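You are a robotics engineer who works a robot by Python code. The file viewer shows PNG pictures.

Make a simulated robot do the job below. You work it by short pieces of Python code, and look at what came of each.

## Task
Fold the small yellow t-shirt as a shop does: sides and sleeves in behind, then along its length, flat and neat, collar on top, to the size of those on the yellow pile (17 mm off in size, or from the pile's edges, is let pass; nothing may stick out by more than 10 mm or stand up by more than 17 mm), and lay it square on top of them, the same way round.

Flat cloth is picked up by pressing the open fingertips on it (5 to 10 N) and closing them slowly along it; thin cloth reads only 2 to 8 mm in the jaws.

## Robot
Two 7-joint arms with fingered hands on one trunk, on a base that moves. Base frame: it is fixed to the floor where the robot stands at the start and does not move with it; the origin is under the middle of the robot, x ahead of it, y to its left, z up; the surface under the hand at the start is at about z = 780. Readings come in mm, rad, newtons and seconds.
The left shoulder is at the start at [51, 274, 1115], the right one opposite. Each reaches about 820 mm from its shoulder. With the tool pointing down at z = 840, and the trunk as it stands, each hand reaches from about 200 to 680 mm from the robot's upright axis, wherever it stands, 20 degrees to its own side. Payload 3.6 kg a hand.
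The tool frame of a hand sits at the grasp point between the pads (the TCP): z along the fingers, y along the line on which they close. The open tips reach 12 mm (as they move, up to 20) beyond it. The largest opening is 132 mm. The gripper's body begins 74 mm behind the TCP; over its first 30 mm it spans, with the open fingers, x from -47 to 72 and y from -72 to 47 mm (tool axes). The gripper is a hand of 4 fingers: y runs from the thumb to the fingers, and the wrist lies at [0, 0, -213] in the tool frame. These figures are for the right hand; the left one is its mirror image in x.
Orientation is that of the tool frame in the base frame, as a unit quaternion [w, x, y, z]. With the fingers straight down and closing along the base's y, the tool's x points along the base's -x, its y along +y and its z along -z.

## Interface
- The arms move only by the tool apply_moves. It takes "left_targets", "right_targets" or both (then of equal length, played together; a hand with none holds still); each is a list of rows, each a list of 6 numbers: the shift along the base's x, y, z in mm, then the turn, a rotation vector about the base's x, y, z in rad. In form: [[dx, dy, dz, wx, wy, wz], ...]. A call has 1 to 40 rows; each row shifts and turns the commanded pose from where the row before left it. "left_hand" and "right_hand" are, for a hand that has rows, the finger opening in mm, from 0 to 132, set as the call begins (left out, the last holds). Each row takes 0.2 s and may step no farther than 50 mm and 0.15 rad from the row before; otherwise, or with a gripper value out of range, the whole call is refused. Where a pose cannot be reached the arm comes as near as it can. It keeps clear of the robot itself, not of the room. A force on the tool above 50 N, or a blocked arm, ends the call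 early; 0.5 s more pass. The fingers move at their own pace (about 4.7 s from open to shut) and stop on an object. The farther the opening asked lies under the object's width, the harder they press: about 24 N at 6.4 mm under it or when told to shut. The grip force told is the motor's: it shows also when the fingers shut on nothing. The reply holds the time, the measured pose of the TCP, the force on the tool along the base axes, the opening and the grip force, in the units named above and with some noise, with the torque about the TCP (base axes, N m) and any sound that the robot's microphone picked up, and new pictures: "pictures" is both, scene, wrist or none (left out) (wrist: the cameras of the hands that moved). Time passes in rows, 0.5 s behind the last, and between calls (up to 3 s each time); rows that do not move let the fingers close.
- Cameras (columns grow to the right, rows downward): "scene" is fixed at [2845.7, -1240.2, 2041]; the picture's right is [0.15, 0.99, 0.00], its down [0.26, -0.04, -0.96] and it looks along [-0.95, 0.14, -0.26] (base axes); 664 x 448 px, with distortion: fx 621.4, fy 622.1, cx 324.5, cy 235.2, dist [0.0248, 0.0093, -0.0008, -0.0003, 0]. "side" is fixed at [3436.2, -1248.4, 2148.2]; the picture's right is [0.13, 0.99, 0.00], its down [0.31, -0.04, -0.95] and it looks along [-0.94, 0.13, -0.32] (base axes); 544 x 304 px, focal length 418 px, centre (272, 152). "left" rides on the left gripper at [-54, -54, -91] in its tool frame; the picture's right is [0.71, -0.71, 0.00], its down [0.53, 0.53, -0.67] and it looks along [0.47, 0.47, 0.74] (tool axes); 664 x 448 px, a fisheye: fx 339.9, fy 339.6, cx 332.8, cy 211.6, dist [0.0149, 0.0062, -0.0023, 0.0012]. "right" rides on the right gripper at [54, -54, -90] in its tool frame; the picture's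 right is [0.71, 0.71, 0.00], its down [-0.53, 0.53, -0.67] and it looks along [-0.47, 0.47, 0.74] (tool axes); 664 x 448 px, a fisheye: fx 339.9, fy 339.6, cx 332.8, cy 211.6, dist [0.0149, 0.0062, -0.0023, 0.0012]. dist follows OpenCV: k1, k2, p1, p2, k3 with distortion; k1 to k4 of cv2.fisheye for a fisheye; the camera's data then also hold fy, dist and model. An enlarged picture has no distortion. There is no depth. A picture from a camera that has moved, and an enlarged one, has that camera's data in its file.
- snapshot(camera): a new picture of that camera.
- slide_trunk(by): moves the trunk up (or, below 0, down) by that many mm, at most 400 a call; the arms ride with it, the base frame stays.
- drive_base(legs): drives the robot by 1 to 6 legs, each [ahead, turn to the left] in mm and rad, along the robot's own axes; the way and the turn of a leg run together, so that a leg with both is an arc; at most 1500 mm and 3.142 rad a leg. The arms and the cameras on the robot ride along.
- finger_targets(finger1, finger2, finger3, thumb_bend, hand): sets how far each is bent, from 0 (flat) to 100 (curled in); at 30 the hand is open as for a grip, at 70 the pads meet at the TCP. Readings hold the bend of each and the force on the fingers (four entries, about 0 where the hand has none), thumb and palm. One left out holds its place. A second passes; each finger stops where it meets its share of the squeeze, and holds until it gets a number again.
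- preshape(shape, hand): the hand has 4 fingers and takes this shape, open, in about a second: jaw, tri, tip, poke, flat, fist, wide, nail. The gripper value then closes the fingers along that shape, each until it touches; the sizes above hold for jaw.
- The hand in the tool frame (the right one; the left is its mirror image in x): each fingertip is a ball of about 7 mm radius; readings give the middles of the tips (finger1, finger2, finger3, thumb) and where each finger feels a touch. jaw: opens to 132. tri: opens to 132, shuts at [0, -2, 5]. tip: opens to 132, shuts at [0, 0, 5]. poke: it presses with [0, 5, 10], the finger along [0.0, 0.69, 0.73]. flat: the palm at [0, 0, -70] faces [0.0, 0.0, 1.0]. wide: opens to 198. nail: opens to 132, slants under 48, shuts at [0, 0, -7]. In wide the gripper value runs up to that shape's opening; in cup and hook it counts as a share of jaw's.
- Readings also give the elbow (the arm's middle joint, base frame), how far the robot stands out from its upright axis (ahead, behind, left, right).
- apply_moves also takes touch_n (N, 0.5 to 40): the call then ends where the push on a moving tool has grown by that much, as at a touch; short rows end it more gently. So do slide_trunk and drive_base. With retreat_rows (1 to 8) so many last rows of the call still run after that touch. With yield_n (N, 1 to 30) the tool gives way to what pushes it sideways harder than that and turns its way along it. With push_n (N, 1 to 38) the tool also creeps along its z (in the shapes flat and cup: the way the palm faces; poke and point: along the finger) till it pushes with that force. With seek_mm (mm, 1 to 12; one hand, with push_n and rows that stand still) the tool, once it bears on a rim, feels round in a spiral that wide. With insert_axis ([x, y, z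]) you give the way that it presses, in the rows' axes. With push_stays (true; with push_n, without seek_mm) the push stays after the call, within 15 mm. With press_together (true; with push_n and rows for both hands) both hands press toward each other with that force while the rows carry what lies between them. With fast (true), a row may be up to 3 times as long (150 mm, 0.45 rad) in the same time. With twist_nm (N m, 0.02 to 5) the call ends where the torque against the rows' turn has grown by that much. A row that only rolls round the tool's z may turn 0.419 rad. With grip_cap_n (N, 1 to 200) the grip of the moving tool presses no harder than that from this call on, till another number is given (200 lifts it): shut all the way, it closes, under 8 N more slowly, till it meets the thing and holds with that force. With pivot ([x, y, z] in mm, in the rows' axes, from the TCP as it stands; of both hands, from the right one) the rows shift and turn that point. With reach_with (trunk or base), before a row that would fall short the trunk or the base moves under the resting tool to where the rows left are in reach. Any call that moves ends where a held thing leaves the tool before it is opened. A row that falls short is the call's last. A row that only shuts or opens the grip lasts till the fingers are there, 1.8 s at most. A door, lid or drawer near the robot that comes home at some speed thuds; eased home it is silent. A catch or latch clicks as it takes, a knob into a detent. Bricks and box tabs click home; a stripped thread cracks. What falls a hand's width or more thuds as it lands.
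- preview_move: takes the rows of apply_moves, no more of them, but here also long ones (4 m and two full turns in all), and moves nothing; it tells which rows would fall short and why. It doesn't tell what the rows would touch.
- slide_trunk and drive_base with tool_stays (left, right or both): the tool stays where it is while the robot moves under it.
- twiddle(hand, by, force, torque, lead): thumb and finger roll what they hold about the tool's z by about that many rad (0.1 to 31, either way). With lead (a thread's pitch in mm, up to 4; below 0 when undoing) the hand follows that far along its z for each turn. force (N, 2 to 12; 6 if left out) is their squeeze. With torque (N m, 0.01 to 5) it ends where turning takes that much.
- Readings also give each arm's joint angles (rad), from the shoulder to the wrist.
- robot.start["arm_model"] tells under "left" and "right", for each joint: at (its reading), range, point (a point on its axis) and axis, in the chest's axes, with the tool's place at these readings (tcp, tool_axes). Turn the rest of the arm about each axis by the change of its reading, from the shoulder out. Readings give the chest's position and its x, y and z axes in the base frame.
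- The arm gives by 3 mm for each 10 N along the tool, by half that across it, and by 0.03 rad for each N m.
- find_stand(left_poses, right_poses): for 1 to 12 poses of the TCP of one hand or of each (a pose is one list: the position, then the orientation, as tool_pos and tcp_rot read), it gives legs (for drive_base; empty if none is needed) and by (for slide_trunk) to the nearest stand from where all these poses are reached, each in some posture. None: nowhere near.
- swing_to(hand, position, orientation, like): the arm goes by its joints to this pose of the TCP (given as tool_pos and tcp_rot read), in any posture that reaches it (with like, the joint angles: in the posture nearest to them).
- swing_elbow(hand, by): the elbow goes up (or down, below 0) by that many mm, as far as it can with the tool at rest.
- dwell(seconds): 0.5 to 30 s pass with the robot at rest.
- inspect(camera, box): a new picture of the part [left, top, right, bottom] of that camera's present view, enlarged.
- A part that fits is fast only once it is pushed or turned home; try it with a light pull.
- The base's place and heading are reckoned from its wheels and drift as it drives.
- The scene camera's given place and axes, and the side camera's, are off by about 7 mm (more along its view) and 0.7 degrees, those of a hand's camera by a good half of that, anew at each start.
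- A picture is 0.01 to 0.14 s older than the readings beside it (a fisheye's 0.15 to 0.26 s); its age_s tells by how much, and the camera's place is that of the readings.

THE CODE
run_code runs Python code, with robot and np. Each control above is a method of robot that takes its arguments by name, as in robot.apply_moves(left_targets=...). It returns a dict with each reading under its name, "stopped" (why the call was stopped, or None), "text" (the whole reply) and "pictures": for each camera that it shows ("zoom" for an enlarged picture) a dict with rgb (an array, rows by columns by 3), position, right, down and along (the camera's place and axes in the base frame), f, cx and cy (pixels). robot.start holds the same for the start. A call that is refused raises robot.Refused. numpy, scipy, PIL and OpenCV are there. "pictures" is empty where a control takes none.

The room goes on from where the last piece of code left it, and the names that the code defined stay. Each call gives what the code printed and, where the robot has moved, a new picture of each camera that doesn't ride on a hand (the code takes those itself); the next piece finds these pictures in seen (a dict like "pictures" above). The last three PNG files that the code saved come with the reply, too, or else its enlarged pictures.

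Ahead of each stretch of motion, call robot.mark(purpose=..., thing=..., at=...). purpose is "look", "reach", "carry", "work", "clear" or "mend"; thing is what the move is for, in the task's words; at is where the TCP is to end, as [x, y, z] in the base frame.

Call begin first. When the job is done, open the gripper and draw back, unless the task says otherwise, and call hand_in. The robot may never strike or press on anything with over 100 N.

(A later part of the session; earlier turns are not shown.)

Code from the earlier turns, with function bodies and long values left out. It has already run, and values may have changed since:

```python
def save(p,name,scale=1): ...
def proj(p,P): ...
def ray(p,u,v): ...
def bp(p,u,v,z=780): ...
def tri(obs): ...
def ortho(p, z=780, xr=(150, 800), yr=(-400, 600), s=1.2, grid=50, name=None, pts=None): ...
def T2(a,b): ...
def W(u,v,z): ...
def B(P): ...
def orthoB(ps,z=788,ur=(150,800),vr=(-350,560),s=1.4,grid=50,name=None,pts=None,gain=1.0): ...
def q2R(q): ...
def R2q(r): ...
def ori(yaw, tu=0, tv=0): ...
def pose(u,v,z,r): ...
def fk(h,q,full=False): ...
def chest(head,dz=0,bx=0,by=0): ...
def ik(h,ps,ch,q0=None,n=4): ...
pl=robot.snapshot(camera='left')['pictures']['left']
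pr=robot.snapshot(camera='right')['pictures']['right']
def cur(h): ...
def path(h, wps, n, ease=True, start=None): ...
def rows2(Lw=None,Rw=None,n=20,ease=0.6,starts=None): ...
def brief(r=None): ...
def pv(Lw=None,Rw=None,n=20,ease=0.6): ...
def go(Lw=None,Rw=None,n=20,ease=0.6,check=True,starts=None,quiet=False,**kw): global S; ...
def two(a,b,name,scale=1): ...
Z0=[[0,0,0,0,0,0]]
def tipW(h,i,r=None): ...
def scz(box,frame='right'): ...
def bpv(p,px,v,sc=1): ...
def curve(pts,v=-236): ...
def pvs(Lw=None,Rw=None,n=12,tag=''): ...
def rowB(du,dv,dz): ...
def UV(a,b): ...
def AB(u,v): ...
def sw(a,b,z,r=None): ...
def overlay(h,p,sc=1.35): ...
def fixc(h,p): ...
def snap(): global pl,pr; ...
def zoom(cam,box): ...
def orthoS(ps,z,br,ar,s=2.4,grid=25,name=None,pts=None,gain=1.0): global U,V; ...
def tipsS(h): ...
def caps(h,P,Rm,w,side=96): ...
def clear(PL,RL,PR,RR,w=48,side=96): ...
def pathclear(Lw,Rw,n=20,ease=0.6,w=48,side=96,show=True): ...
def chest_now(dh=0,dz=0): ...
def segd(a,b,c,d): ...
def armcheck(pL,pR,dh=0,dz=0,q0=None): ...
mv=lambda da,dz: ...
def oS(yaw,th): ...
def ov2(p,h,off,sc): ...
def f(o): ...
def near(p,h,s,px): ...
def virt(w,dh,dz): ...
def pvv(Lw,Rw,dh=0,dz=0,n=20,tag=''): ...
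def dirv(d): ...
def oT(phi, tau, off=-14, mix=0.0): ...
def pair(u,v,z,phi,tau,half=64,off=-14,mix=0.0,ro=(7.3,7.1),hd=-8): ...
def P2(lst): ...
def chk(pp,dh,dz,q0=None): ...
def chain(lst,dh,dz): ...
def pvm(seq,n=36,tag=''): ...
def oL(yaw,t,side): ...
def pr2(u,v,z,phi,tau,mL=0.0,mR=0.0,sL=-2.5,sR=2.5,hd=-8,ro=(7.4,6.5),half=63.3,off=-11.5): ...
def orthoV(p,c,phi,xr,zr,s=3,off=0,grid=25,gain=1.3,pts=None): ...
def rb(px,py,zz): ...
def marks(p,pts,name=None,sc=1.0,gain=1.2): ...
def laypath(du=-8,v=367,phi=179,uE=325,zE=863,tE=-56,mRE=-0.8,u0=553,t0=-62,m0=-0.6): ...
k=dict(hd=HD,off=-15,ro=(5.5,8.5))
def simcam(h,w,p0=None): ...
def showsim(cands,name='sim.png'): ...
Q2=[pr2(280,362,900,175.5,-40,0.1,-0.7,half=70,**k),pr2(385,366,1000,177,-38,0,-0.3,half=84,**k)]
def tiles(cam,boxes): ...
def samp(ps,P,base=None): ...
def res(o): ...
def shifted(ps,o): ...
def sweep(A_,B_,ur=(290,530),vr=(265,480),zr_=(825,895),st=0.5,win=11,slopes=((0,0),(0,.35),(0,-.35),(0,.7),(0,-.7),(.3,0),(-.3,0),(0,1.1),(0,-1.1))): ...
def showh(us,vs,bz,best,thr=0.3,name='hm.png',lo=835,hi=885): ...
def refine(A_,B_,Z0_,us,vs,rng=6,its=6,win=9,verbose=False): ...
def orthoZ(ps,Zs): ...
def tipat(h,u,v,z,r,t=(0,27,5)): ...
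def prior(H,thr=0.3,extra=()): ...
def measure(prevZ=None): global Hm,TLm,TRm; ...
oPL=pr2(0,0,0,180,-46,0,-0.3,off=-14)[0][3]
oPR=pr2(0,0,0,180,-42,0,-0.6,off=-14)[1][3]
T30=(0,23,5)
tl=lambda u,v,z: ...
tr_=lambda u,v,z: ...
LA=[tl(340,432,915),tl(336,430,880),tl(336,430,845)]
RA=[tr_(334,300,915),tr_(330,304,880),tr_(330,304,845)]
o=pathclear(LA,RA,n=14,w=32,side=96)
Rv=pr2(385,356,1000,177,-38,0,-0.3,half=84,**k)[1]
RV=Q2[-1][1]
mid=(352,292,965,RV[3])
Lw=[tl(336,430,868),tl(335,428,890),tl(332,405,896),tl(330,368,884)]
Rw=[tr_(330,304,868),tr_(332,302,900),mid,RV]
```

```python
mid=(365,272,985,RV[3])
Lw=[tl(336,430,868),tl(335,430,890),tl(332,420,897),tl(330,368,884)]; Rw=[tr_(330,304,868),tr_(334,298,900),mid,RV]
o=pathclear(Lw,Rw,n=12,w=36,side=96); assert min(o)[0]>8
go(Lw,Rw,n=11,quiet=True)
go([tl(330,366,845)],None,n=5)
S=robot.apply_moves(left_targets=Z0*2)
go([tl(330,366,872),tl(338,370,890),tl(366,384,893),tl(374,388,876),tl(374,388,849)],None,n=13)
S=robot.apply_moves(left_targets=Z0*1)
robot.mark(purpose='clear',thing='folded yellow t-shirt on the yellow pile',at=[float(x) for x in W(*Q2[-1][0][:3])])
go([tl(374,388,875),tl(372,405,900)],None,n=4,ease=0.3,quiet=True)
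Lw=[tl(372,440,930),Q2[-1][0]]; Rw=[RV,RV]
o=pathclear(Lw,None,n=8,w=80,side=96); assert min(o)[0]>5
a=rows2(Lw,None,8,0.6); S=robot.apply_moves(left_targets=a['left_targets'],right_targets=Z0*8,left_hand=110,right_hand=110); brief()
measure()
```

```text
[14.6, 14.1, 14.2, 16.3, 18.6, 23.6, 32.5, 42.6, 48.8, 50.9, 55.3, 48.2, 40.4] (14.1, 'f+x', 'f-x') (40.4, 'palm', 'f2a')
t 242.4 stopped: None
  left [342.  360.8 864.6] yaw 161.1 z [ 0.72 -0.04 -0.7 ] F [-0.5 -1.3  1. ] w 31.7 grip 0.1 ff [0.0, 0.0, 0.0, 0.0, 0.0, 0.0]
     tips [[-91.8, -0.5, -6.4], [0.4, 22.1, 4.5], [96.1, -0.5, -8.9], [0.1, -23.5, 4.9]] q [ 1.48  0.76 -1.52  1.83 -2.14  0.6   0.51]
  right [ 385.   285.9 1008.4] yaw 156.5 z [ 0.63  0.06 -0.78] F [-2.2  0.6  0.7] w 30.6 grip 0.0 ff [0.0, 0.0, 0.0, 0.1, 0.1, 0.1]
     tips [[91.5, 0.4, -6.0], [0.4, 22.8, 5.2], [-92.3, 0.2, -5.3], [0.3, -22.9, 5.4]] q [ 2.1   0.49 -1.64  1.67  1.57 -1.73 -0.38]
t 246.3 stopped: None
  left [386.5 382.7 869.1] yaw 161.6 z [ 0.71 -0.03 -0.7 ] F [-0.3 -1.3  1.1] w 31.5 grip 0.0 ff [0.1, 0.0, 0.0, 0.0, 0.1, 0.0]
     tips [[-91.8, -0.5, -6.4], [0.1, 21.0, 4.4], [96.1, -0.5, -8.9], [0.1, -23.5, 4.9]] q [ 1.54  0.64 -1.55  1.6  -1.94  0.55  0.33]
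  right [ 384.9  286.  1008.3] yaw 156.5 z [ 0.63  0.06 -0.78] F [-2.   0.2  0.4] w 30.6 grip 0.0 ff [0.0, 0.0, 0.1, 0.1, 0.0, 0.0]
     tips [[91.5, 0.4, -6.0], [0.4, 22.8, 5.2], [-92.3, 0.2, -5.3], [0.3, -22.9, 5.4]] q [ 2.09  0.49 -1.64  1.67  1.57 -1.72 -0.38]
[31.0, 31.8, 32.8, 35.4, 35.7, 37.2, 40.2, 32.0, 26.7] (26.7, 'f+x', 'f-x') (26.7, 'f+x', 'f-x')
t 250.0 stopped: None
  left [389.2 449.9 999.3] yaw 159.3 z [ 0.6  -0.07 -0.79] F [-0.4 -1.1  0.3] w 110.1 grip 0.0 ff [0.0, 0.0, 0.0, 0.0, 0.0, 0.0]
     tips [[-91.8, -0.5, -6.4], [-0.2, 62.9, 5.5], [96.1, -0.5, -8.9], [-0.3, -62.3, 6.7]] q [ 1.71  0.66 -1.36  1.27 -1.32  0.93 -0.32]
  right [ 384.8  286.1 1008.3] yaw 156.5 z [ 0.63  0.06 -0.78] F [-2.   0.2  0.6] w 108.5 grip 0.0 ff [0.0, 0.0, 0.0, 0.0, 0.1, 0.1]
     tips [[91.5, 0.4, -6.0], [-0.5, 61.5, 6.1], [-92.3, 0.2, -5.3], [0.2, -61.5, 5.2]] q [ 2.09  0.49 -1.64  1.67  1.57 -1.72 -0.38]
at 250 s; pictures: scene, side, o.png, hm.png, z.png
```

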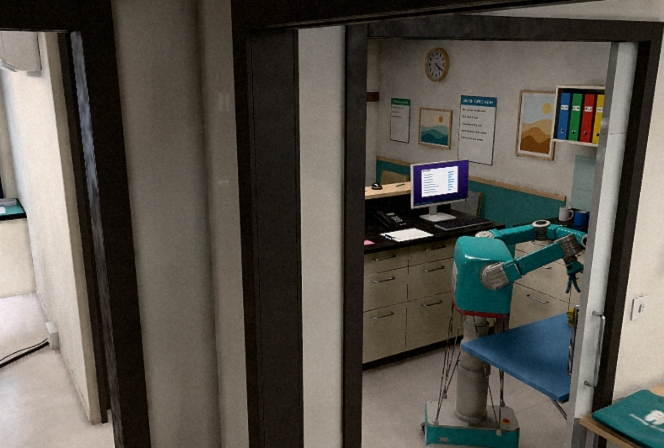

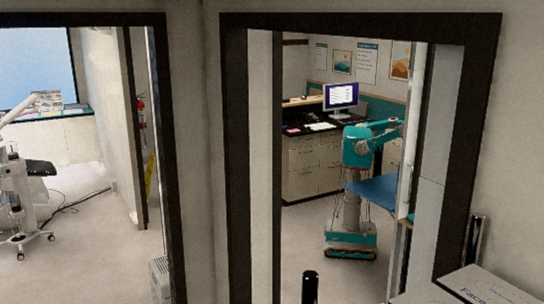

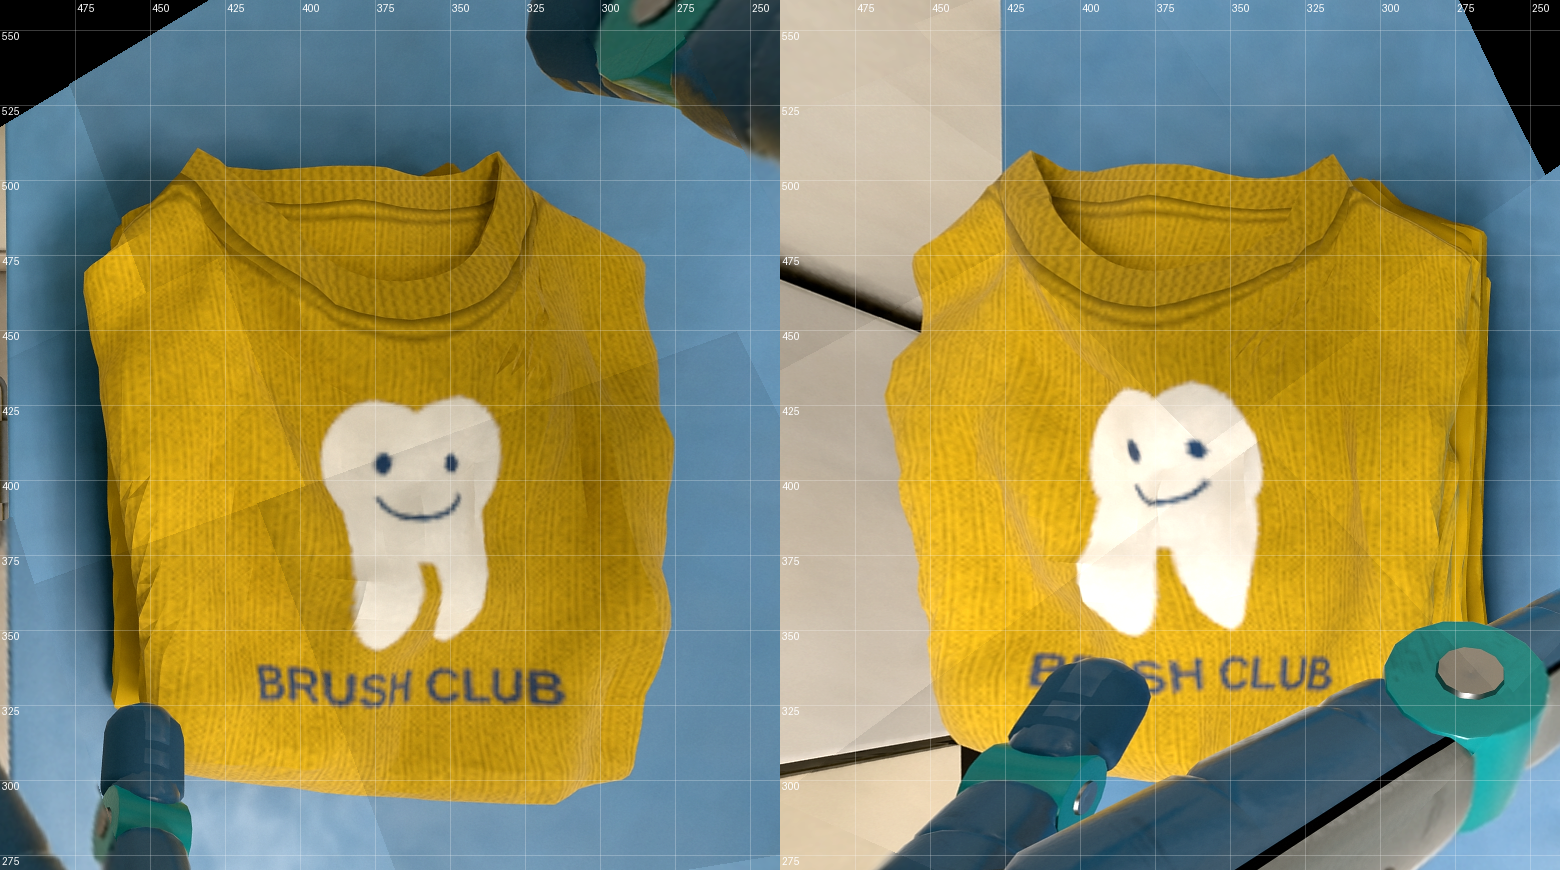

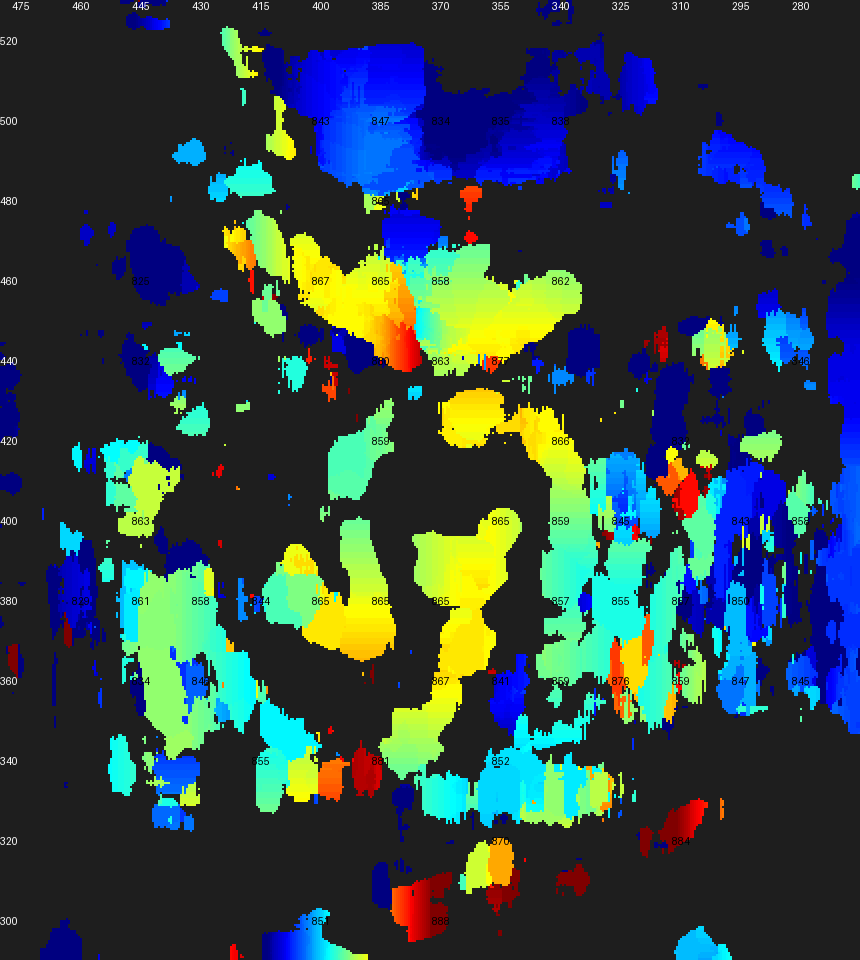

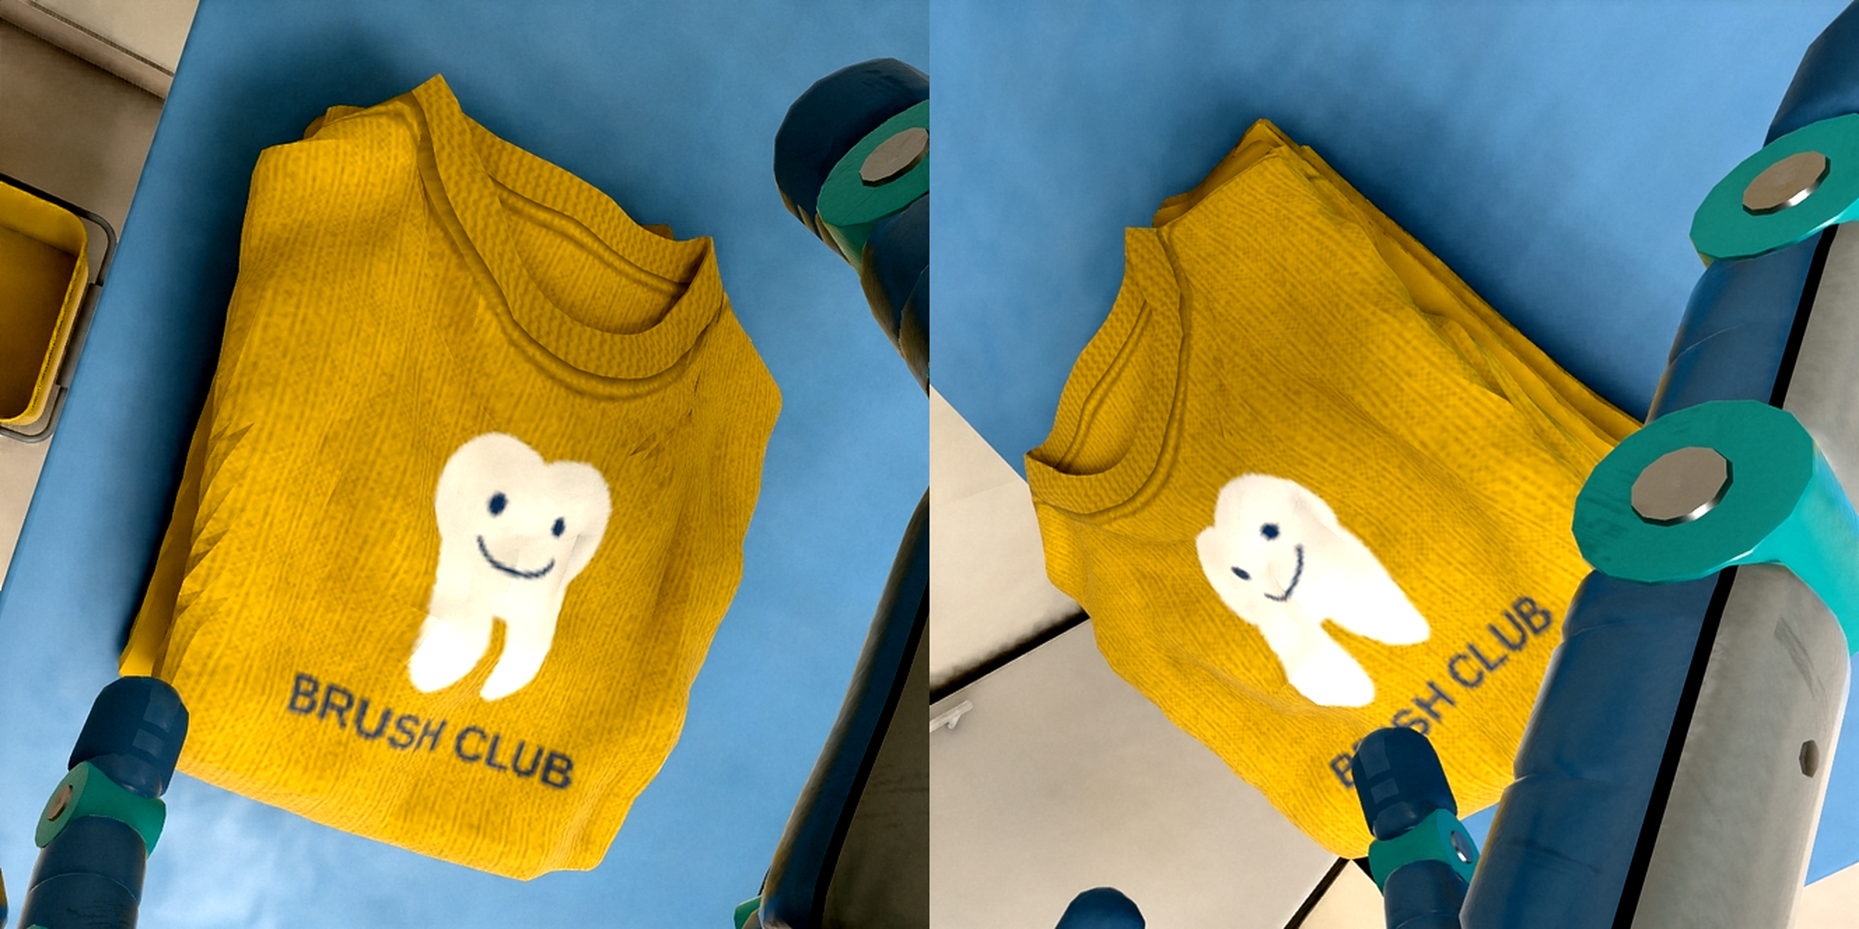

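```python
def T(a_,b_,A_,B_,off=(-3.5,0,-7.5)):
    X,e=tri([(A_,*a_),(shifted([B_],off)[0],*b_)]); return B(X).round(1),e
za=zoom('left',[210,30,480,330]); zb=zoom('right',[245,25,545,325]); k_=1.4
for n,a_,b_ in (('L corner',(261,150),(1047,582)),('R corner',(781,402),(1290,153)),('R corner b',(781,402),(1308,172)),('L tip',(440,74),(1025,455)),('R tip',(711,237),(1127,228)),('eye L',(497,503),(1240,572)),('eye R',(559,526),(1269,531)),('pile R tip',(668,226),(1158,203))):
    print(n,*T(np.array(a_)/k_,(np.array(b_)-[930,0])/k_,za,zb))
z1=zoom('left',[250,40,350,140]); z2=zoom('right',[320,25,420,125])
for q in (z1,z2):
    g=np.asarray(q['rgb']).astype(float); q['rgb']=np.clip((g-10)*1.7,0,255)
two(z1,z2,'z.png',1.4)
a=orthoB(TLm,838,(290,530),(420,490),s=4.5,grid=10,gain=1.7); b=orthoB(TRm,843,(290,530),(250,320),s=4.5,grid=10,gain=1.7)
two(a,b,'o.png')
z=scz([545,310,600,347],'left'); save(z,'s.png',1.2)
```

```text
L corner [475.4 471.  843. ] [array([ 2.6, -4.7]), array([2.5, 2.1])]
R corner [477.4 272.3 837.1] [array([-2.5,  2.9]), array([-3.3, -2.9])]
R corner b [473.7 273.4 836.5] [array([-7.4,  9.1]), array([-10.4,  -8.6])]
L tip [517.4 430.8 839.7] [array([-1. ,  1.6]), array([-1. , -0.7])]
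R tip [517.1 324.  837.9] [array([-1. ,  1.2]), array([-1.2, -0.9])]
eye L [405.1 376.3 863.1] [array([-0.1,  0.2]), array([-0.1, -0.1])]
eye R [405.3 355.1 865. ] [array([-0.3,  0.5]), array([-0.4, -0.4])]
pile R tip [529.  323.2 806.1] [array([ 0.4, -0.4]), array([0.4, 0.3])]
at 250 s; pictures: z.png, o.png, s.png
```

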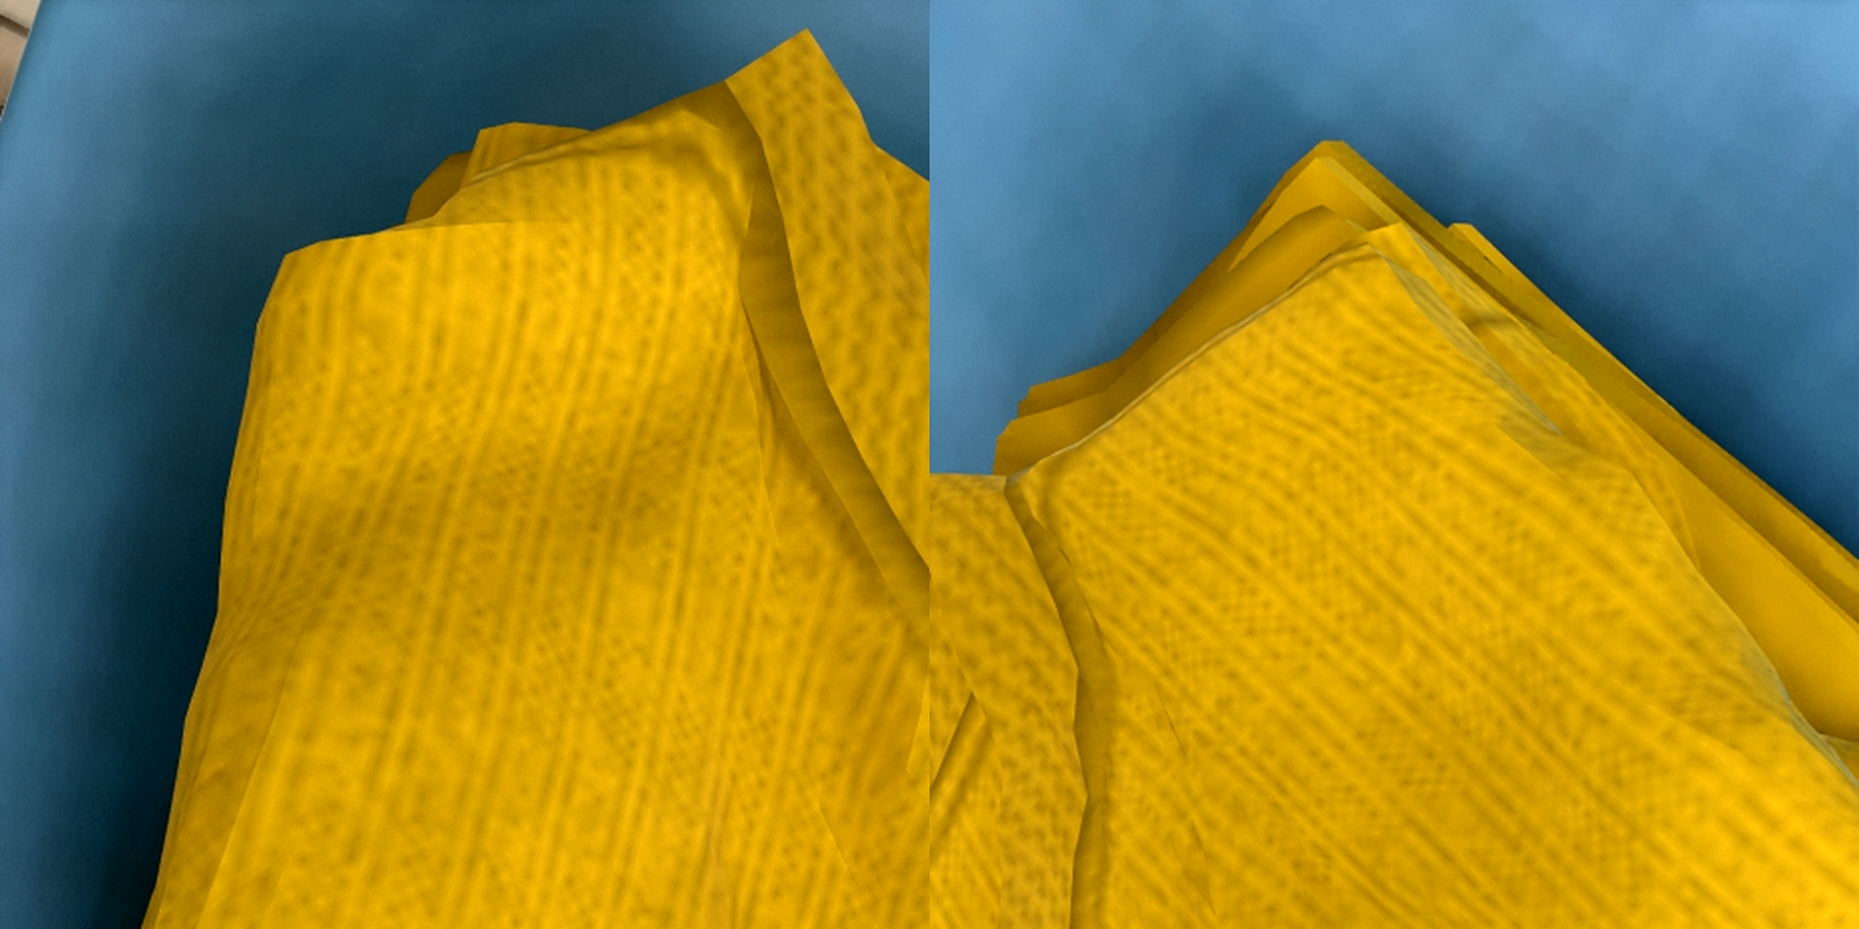

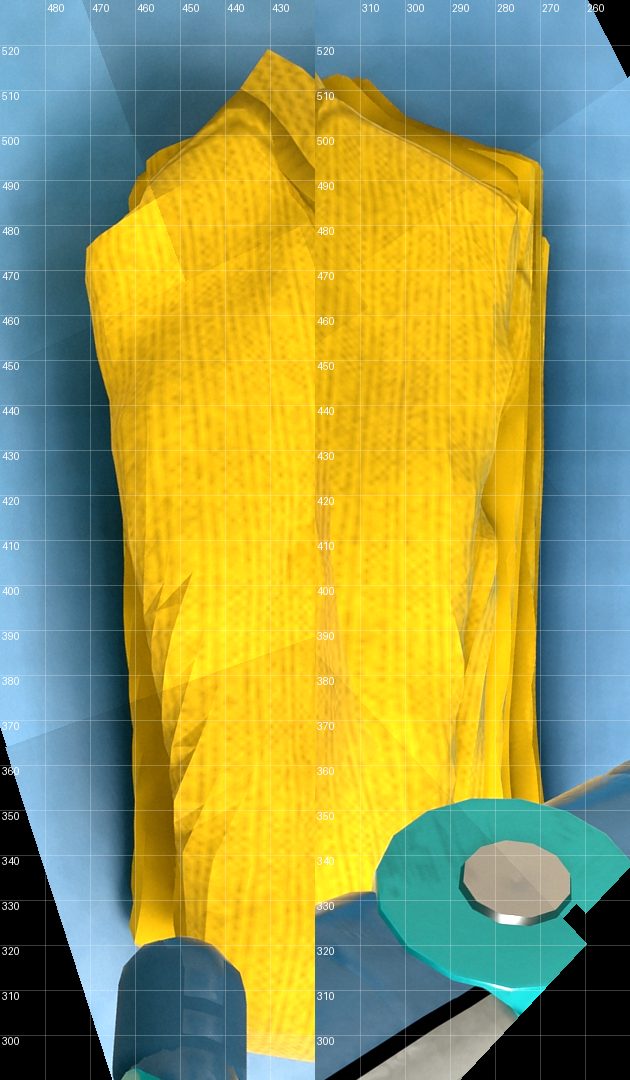

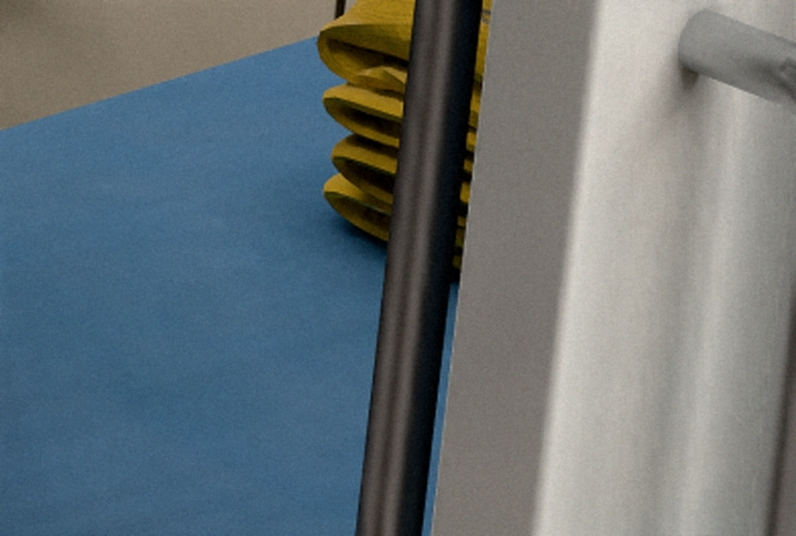

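```python
T50=(0,32,5)
oSL=oL(180-10,-50,-3); oSR=oL(180-3,-46,12)
tl=lambda u,v,z: tipat('left',u,v,z,oSL,T50)
tr_=lambda u,v,z: tipat('right',u,v,z,oSR,T50)
La=[tl(465,484,905),tl(476,487,866),tl(476,487,839)]; Ra=[tr_(465,256,905),tr_(476,252,866),tr_(476,252,838)]
Lb=[tl(476,462,839)]; Rb=[tr_(476,266,838)]
for w,m in ((Lb[0],1),(Rb[0],-1)): print(np.round(w[:3]),[np.round(B(W(*w[:3])+w[3].apply(t))).astype(int).tolist() for t in ([0,32,5],[0,47,-32],[96*m,0,-9],[-96*m,0,-9])])
o=pathclear(La+Lb,Ra+Rb,n=14,w=50,side=96); pvs(La+Lb,Ra+Rb,n=20); armcheck(pose(*La[-1]),pose(*Ra[-1]))
print(clear(W(*La[0][:3]),oSL,W(*Ra[0][:3]),oSR,90,96))
```

```text
[493. 460. 867.] [[476, 462, 839], [439, 470, 851], [467, 368, 877], [505, 556, 868]]
[498. 262. 872.] [[479, 266, 846], [442, 262, 860], [489, 355, 896], [494, 166, 860]]
[26.9, 27.4, 27.5, 26.9, 26.3, 27.6, 30.1, 33.0, 36.0, 40.3, 41.7, 41.5, 38.8, 22.2, 8.0] (8.0, 'f+x', 'f-x') (8.0, 'f+x', 'f-x')
 left hand would fall short: row 13, 14, 15, 17 (row 13: the arm is stretched; short by 6.0 mm and 0.0 rad; another posture of the arm reaches the last pose)
dh 0.00 err 11 0 j2 0.07 0.61 j4 0.19 1.89 j7 -1.07 -0.41 | Lfore-Rhand 250 Rfore-Lhand 293 fore-fore 250 elbows [  94.  342. 1052.] [ 504.   47. 1188.]
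(35.2, 'f+x', 'f-x')
at 250 s; pictures: scene, side
```

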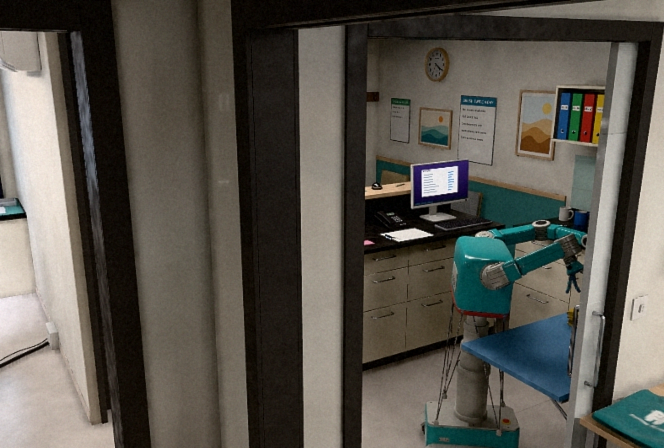

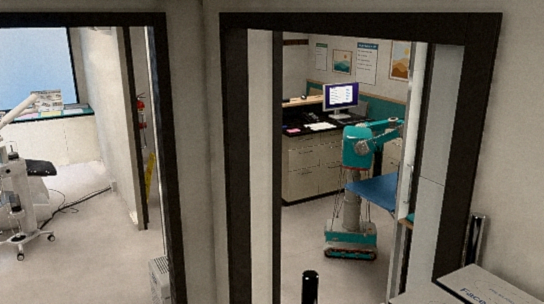

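```python
T70=(0,42,5)
oSL=oL(180-8,-58,4); oSR=oL(180-3,-46,12)
tl=lambda u,v,z: tipat('left',u,v,z,oSL,T70)
tr_=lambda u,v,z: tipat('right',u,v,z,oSR,T70)
La=[tl(462,482,905),tl(475,486,866),tl(475,486,839)]; Ra=[tr_(462,257,905),tr_(476,253,866),tr_(476,253,838)]
Lb=[tl(475,462,839)]; Rb=[tr_(476,266,838)]
for w,m in ((Lb[0],1),(Rb[0],-1)): print(np.round(w[:3]),[np.round(B(W(*w[:3])+w[3].apply(t))).astype(int).tolist() for t in ([0,42,5],[0,53,-32],[96*m,0,-9],[-96*m,0,-9])])
o=pathclear(La+Lb,Ra+Rb,n=14,w=70,side=96); pvs(La+Lb,Ra+Rb,n=20); armcheck(pose(*La[-1]),pose(*Ra[-1]))
print(clear(W(*tl(475,457,839)[:3]),oSL,W(*tr_(476,269,838)[:3]),oSR,70,96))
```

```text
[493. 458. 877.] [[475, 462, 839], [438, 465, 849], [475, 363, 876], [495, 554, 888]]
[505. 260. 879.] [[480, 266, 846], [445, 262, 863], [496, 353, 903], [501, 165, 867]]
[26.9, 27.6, 28.0, 27.8, 27.0, 27.3, 28.5, 30.2, 32.4, 37.1, 38.8, 38.6, 36.6, 21.9, 9.9] (9.9, 'f+x', 'f-x') (9.9, 'f+x', 'f-x')
 every row is in reach
dh 0.00 err 0 0 j2 0.25 0.65 j4 0.66 1.89 j7 -0.79 -0.45 | Lfore-Rhand 274 Rfore-Lhand 282 fore-fore 274 elbows [  47.  387. 1030.] [ 512.   39. 1186.]
(6.8, 'f+x', 'f-x')
at 250 s; pictures: scene, side
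```

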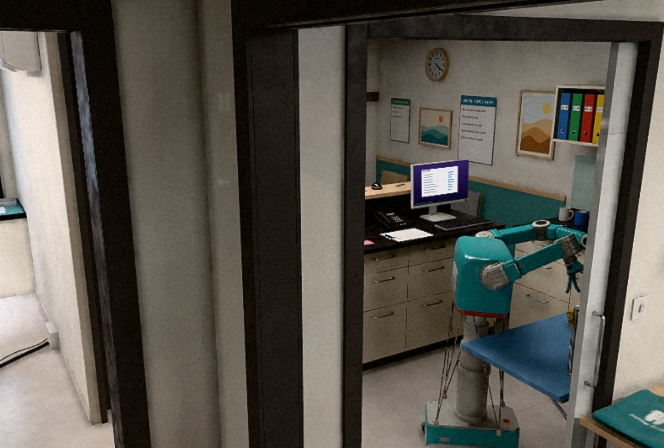

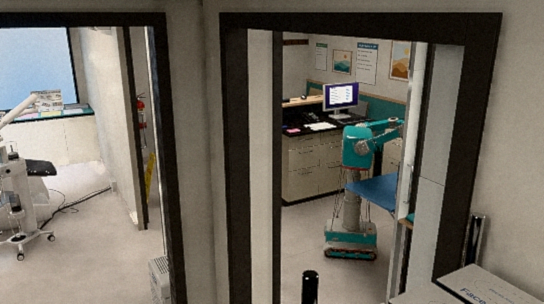

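```python
oSL=oL(180-13,-58,3); oSR=oL(180-3,-46,16)
La=[tl(462,482,905),tl(475,486,866),tl(475,486,839)]; Ra=[tr_(462,257,905),tr_(476,253,866),tr_(476,253,838)]
Lb=[tl(475,462,839)]; Rb=[tr_(476,266,838)]
for w,m in ((Lb[0],1),(Rb[0],-1)): print(np.round(w[:3]),[np.round(B(W(*w[:3])+w[3].apply(t))).astype(int).tolist() for t in ([0,42,5],[0,53,-32],[96*m,0,-9],[-96*m,0,-9])])
o=pathclear(La+Lb,Ra+Rb,n=14,w=70,side=96); pvs(La+Lb,Ra+Rb,n=20); assert min(o)[0]>10
robot.mark(purpose='work',thing='square the shoulder edges of the folded yellow t-shirt',at=[float(x) for x in W(*Lb[0][:3])])
go(La,Ra,n=13,left_hand=70,right_hand=70)
def closeup(name):
    snap(); a=orthoB([pl],841,(410,535),(390,510),s=5,grid=10,gain=1.6); b=orthoB([pr],847,(410,535),(235,355),s=5,grid=10,gain=1.6); two(a,b,name)
    print([B(tipW(h,1)).round(1) for h in ('left','right')],B(pl['position']).round(),B(pr['position']).round())
closeup('o.png'); two(pl,pr,'h.png',1.3)
```

```text
[492. 457. 877.] [[475, 462, 839], [438, 469, 849], [465, 364, 878], [504, 552, 886]]
[505. 259. 879.] [[480, 266, 846], [445, 260, 862], [493, 350, 908], [504, 164, 861]]
[26.9, 28.1, 29.1, 29.9, 30.2, 31.8, 34.4, 37.1, 39.9, 44.4, 46.2, 45.9, 44.1, 30.0, 18.6] (18.6, 'f+x', 'f-x') (18.6, 'f+x', 'f-x')
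 every row is in reach
t 253.6 stopped: None
  left [492.9 481.4 877.5] yaw 164.1 z [ 0.83 -0.15 -0.53] F [-0.1 -1.4  0.3] w 69.4 grip 0.0 ff [0.0, 0.0, 0.1, 0.1, 0.0, 0.0]
     tips [[-95.6, -0.3, -8.8], [1.1, 41.6, 5.1], [94.1, 0.8, -7.3], [-0.1, -42.0, 5.4]] q [ 1.41  0.17 -1.03  0.44 -1.1   0.72 -1.08]
  right [505.2 245.6 878.5] yaw 168.3 z [ 0.72  0.2  -0.66] F [-2.7  0.7  1. ] w 69.8 grip 0.1 ff [0.1, 0.0, 0.0, 0.0, 0.1, 0.0]
     tips [[95.6, -0.7, -9.7], [-0.5, 40.7, 6.3], [-96.1, -0.3, -9.9], [0.2, -41.5, 5.0]] q [ 1.85  0.67 -1.94  1.95  1.03 -1.53 -0.38]
[array([475.5, 485.6, 839.6]), array([481.7, 253.1, 845.5])] [453. 537. 974.] [481. 164. 959.]
at 254 s; pictures: scene, side, o.png, h.png
```

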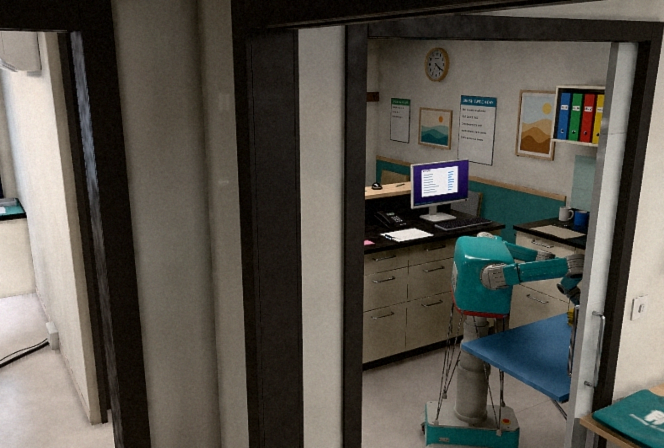

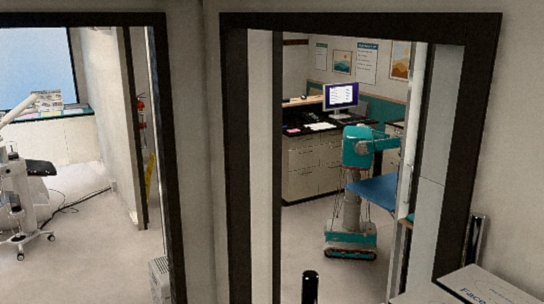

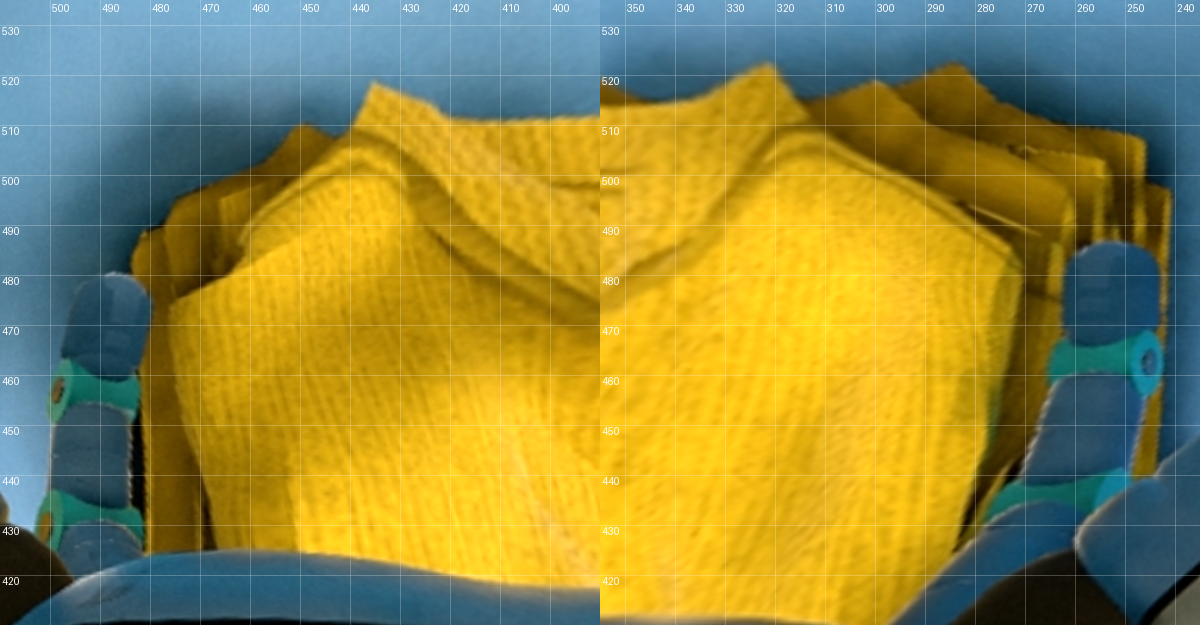

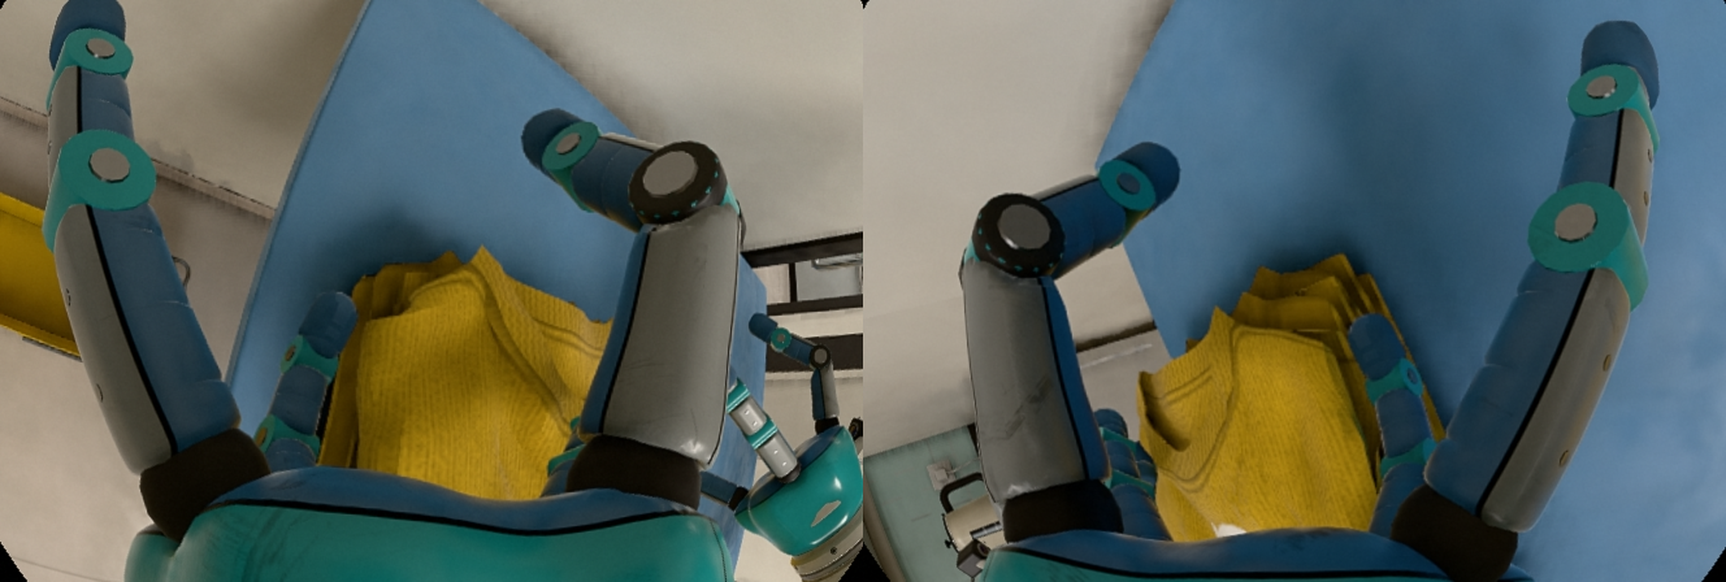

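```python
Lb=[tl(475,463,839)]; Rb=[tr_(476,267,838)]
go(Lb,Rb,n=6)
closeup('o.png'); two(pl,pr,'h.png',1.3)
```

```text
t 256.0 stopped: None
  left [492.  457.8 878. ] yaw 164.5 z [ 0.84 -0.15 -0.53] F [-0.4 -1.3  0.4] w 69.4 grip 0.0 ff [0.1, 0.0, 0.0, 0.1, 0.1, 0.0]
     tips [[-95.6, -0.3, -8.8], [1.1, 41.6, 5.1], [94.1, 0.8, -7.3], [-0.1, -42.0, 5.4]] q [ 1.38  0.26 -1.12  0.7  -1.17  0.61 -0.87]
  right [504.3 260.  879.1] yaw 168.4 z [ 0.73  0.21 -0.66] F [-2.9  0.8  0.3] w 69.8 grip 0.2 ff [0.2, 0.0, 0.0, 0.0, 0.1, 0.0]
     tips [[95.6, -0.7, -9.7], [-0.5, 40.7, 6.3], [-96.1, -0.3, -9.9], [0.2, -41.5, 5.0]] q [ 1.85  0.64 -1.93  1.9   1.03 -1.52 -0.41]
[array([474.9, 461.9, 840. ]), array([480.9, 267.5, 846. ])] [451. 514. 974.] [480. 177. 959.]
at 256 s; pictures: scene, side, o.png, h.png
```

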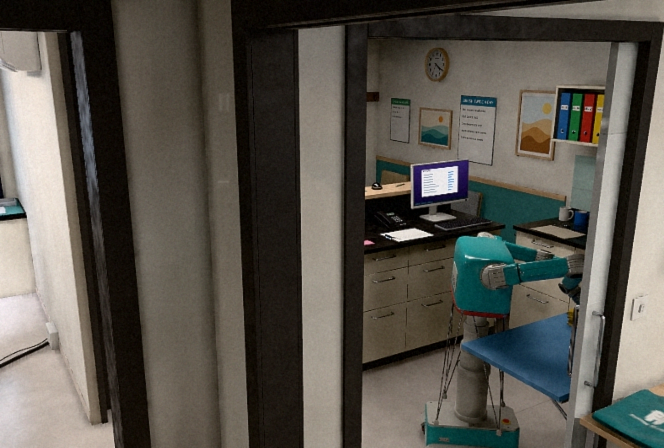

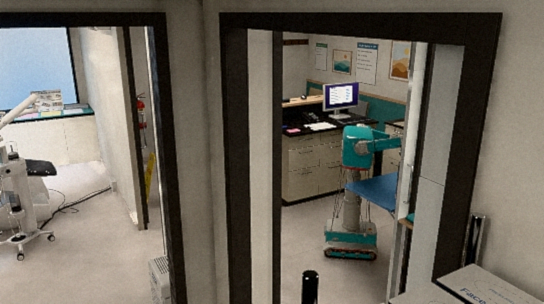

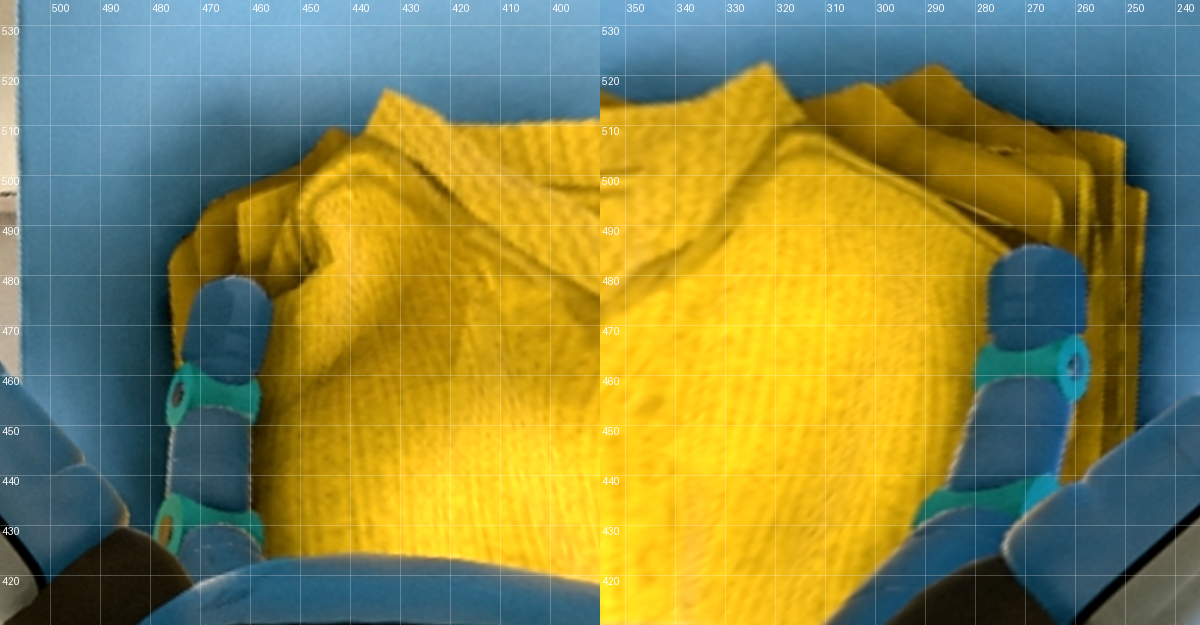

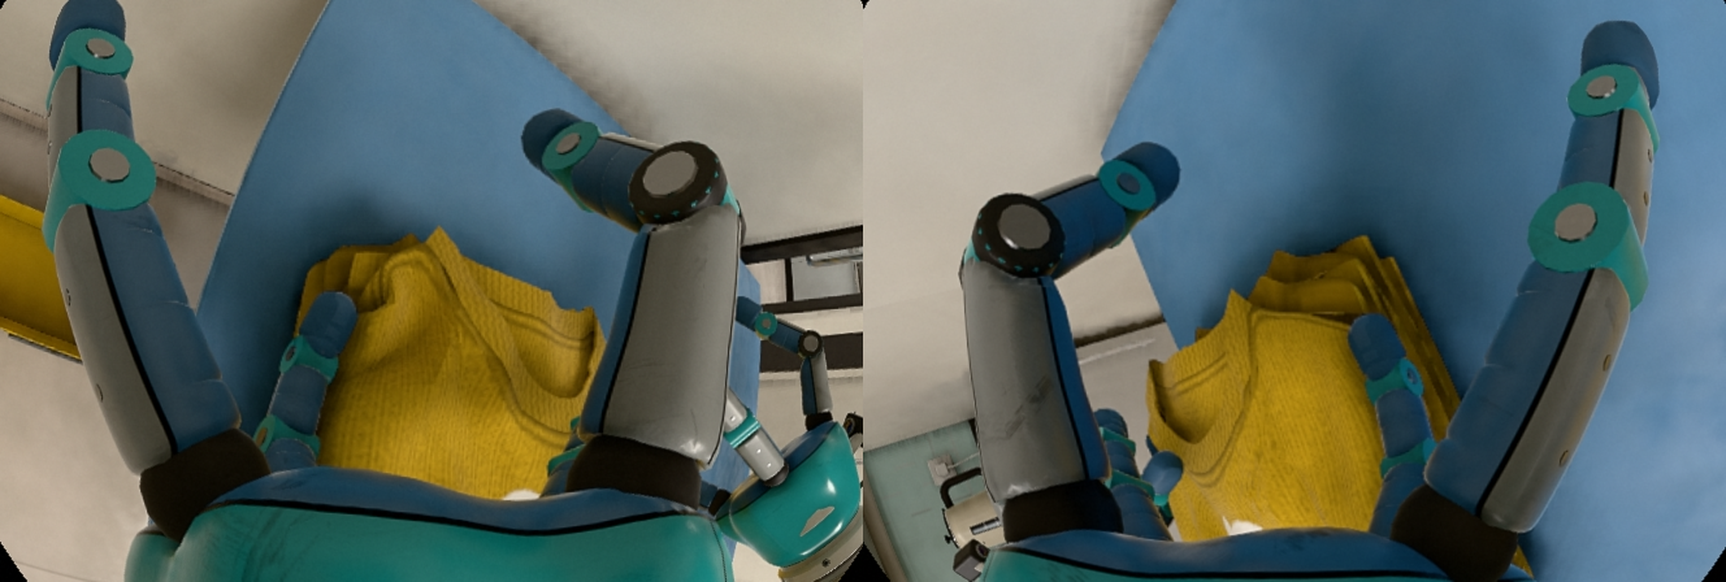

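```python
robot.mark(purpose='clear',thing='folded yellow t-shirt on the yellow pile',at=[float(x) for x in W(*Q2[-1][0][:3])])
go([tl(475,466,858),tl(473,470,885)],[tr_(476,265,857),tr_(474,263,885)],n=5)
closeup('c.png')
```

```text
t 257.6 stopped: None
  left [490.2 464.5 923.3] yaw 164.5 z [ 0.84 -0.15 -0.53] F [-0.4 -1.6  0.3] w 69.4 grip 0.0 ff [0.0, 0.0, 0.0, 0.1, 0.0, 0.0]
     tips [[-95.6, -0.3, -8.8], [1.1, 41.6, 5.1], [94.1, 0.8, -7.3], [-0.1, -42.0, 5.4]] q [ 1.45  0.31 -1.13  0.76 -1.18  0.65 -0.78]
  right [503.3 255.9 926.1] yaw 168.5 z [ 0.72  0.21 -0.66] F [-2.6  0.9  0.6] w 69.8 grip 0.0 ff [0.1, 0.0, 0.0, 0.0, 0.0, 0.1]
     tips [[95.6, -0.7, -9.7], [-0.5, 40.7, 6.3], [-96.1, -0.3, -9.9], [0.2, -41.5, 5.0]] q [ 1.94  0.71 -1.89  1.95  1.12 -1.53 -0.46]
[array([473. , 468.5, 885.3]), array([479.5, 263.4, 893.3])] [ 449.  521. 1019.] [ 480.  173. 1006.]
at 258 s; pictures: scene, side, c.png
```

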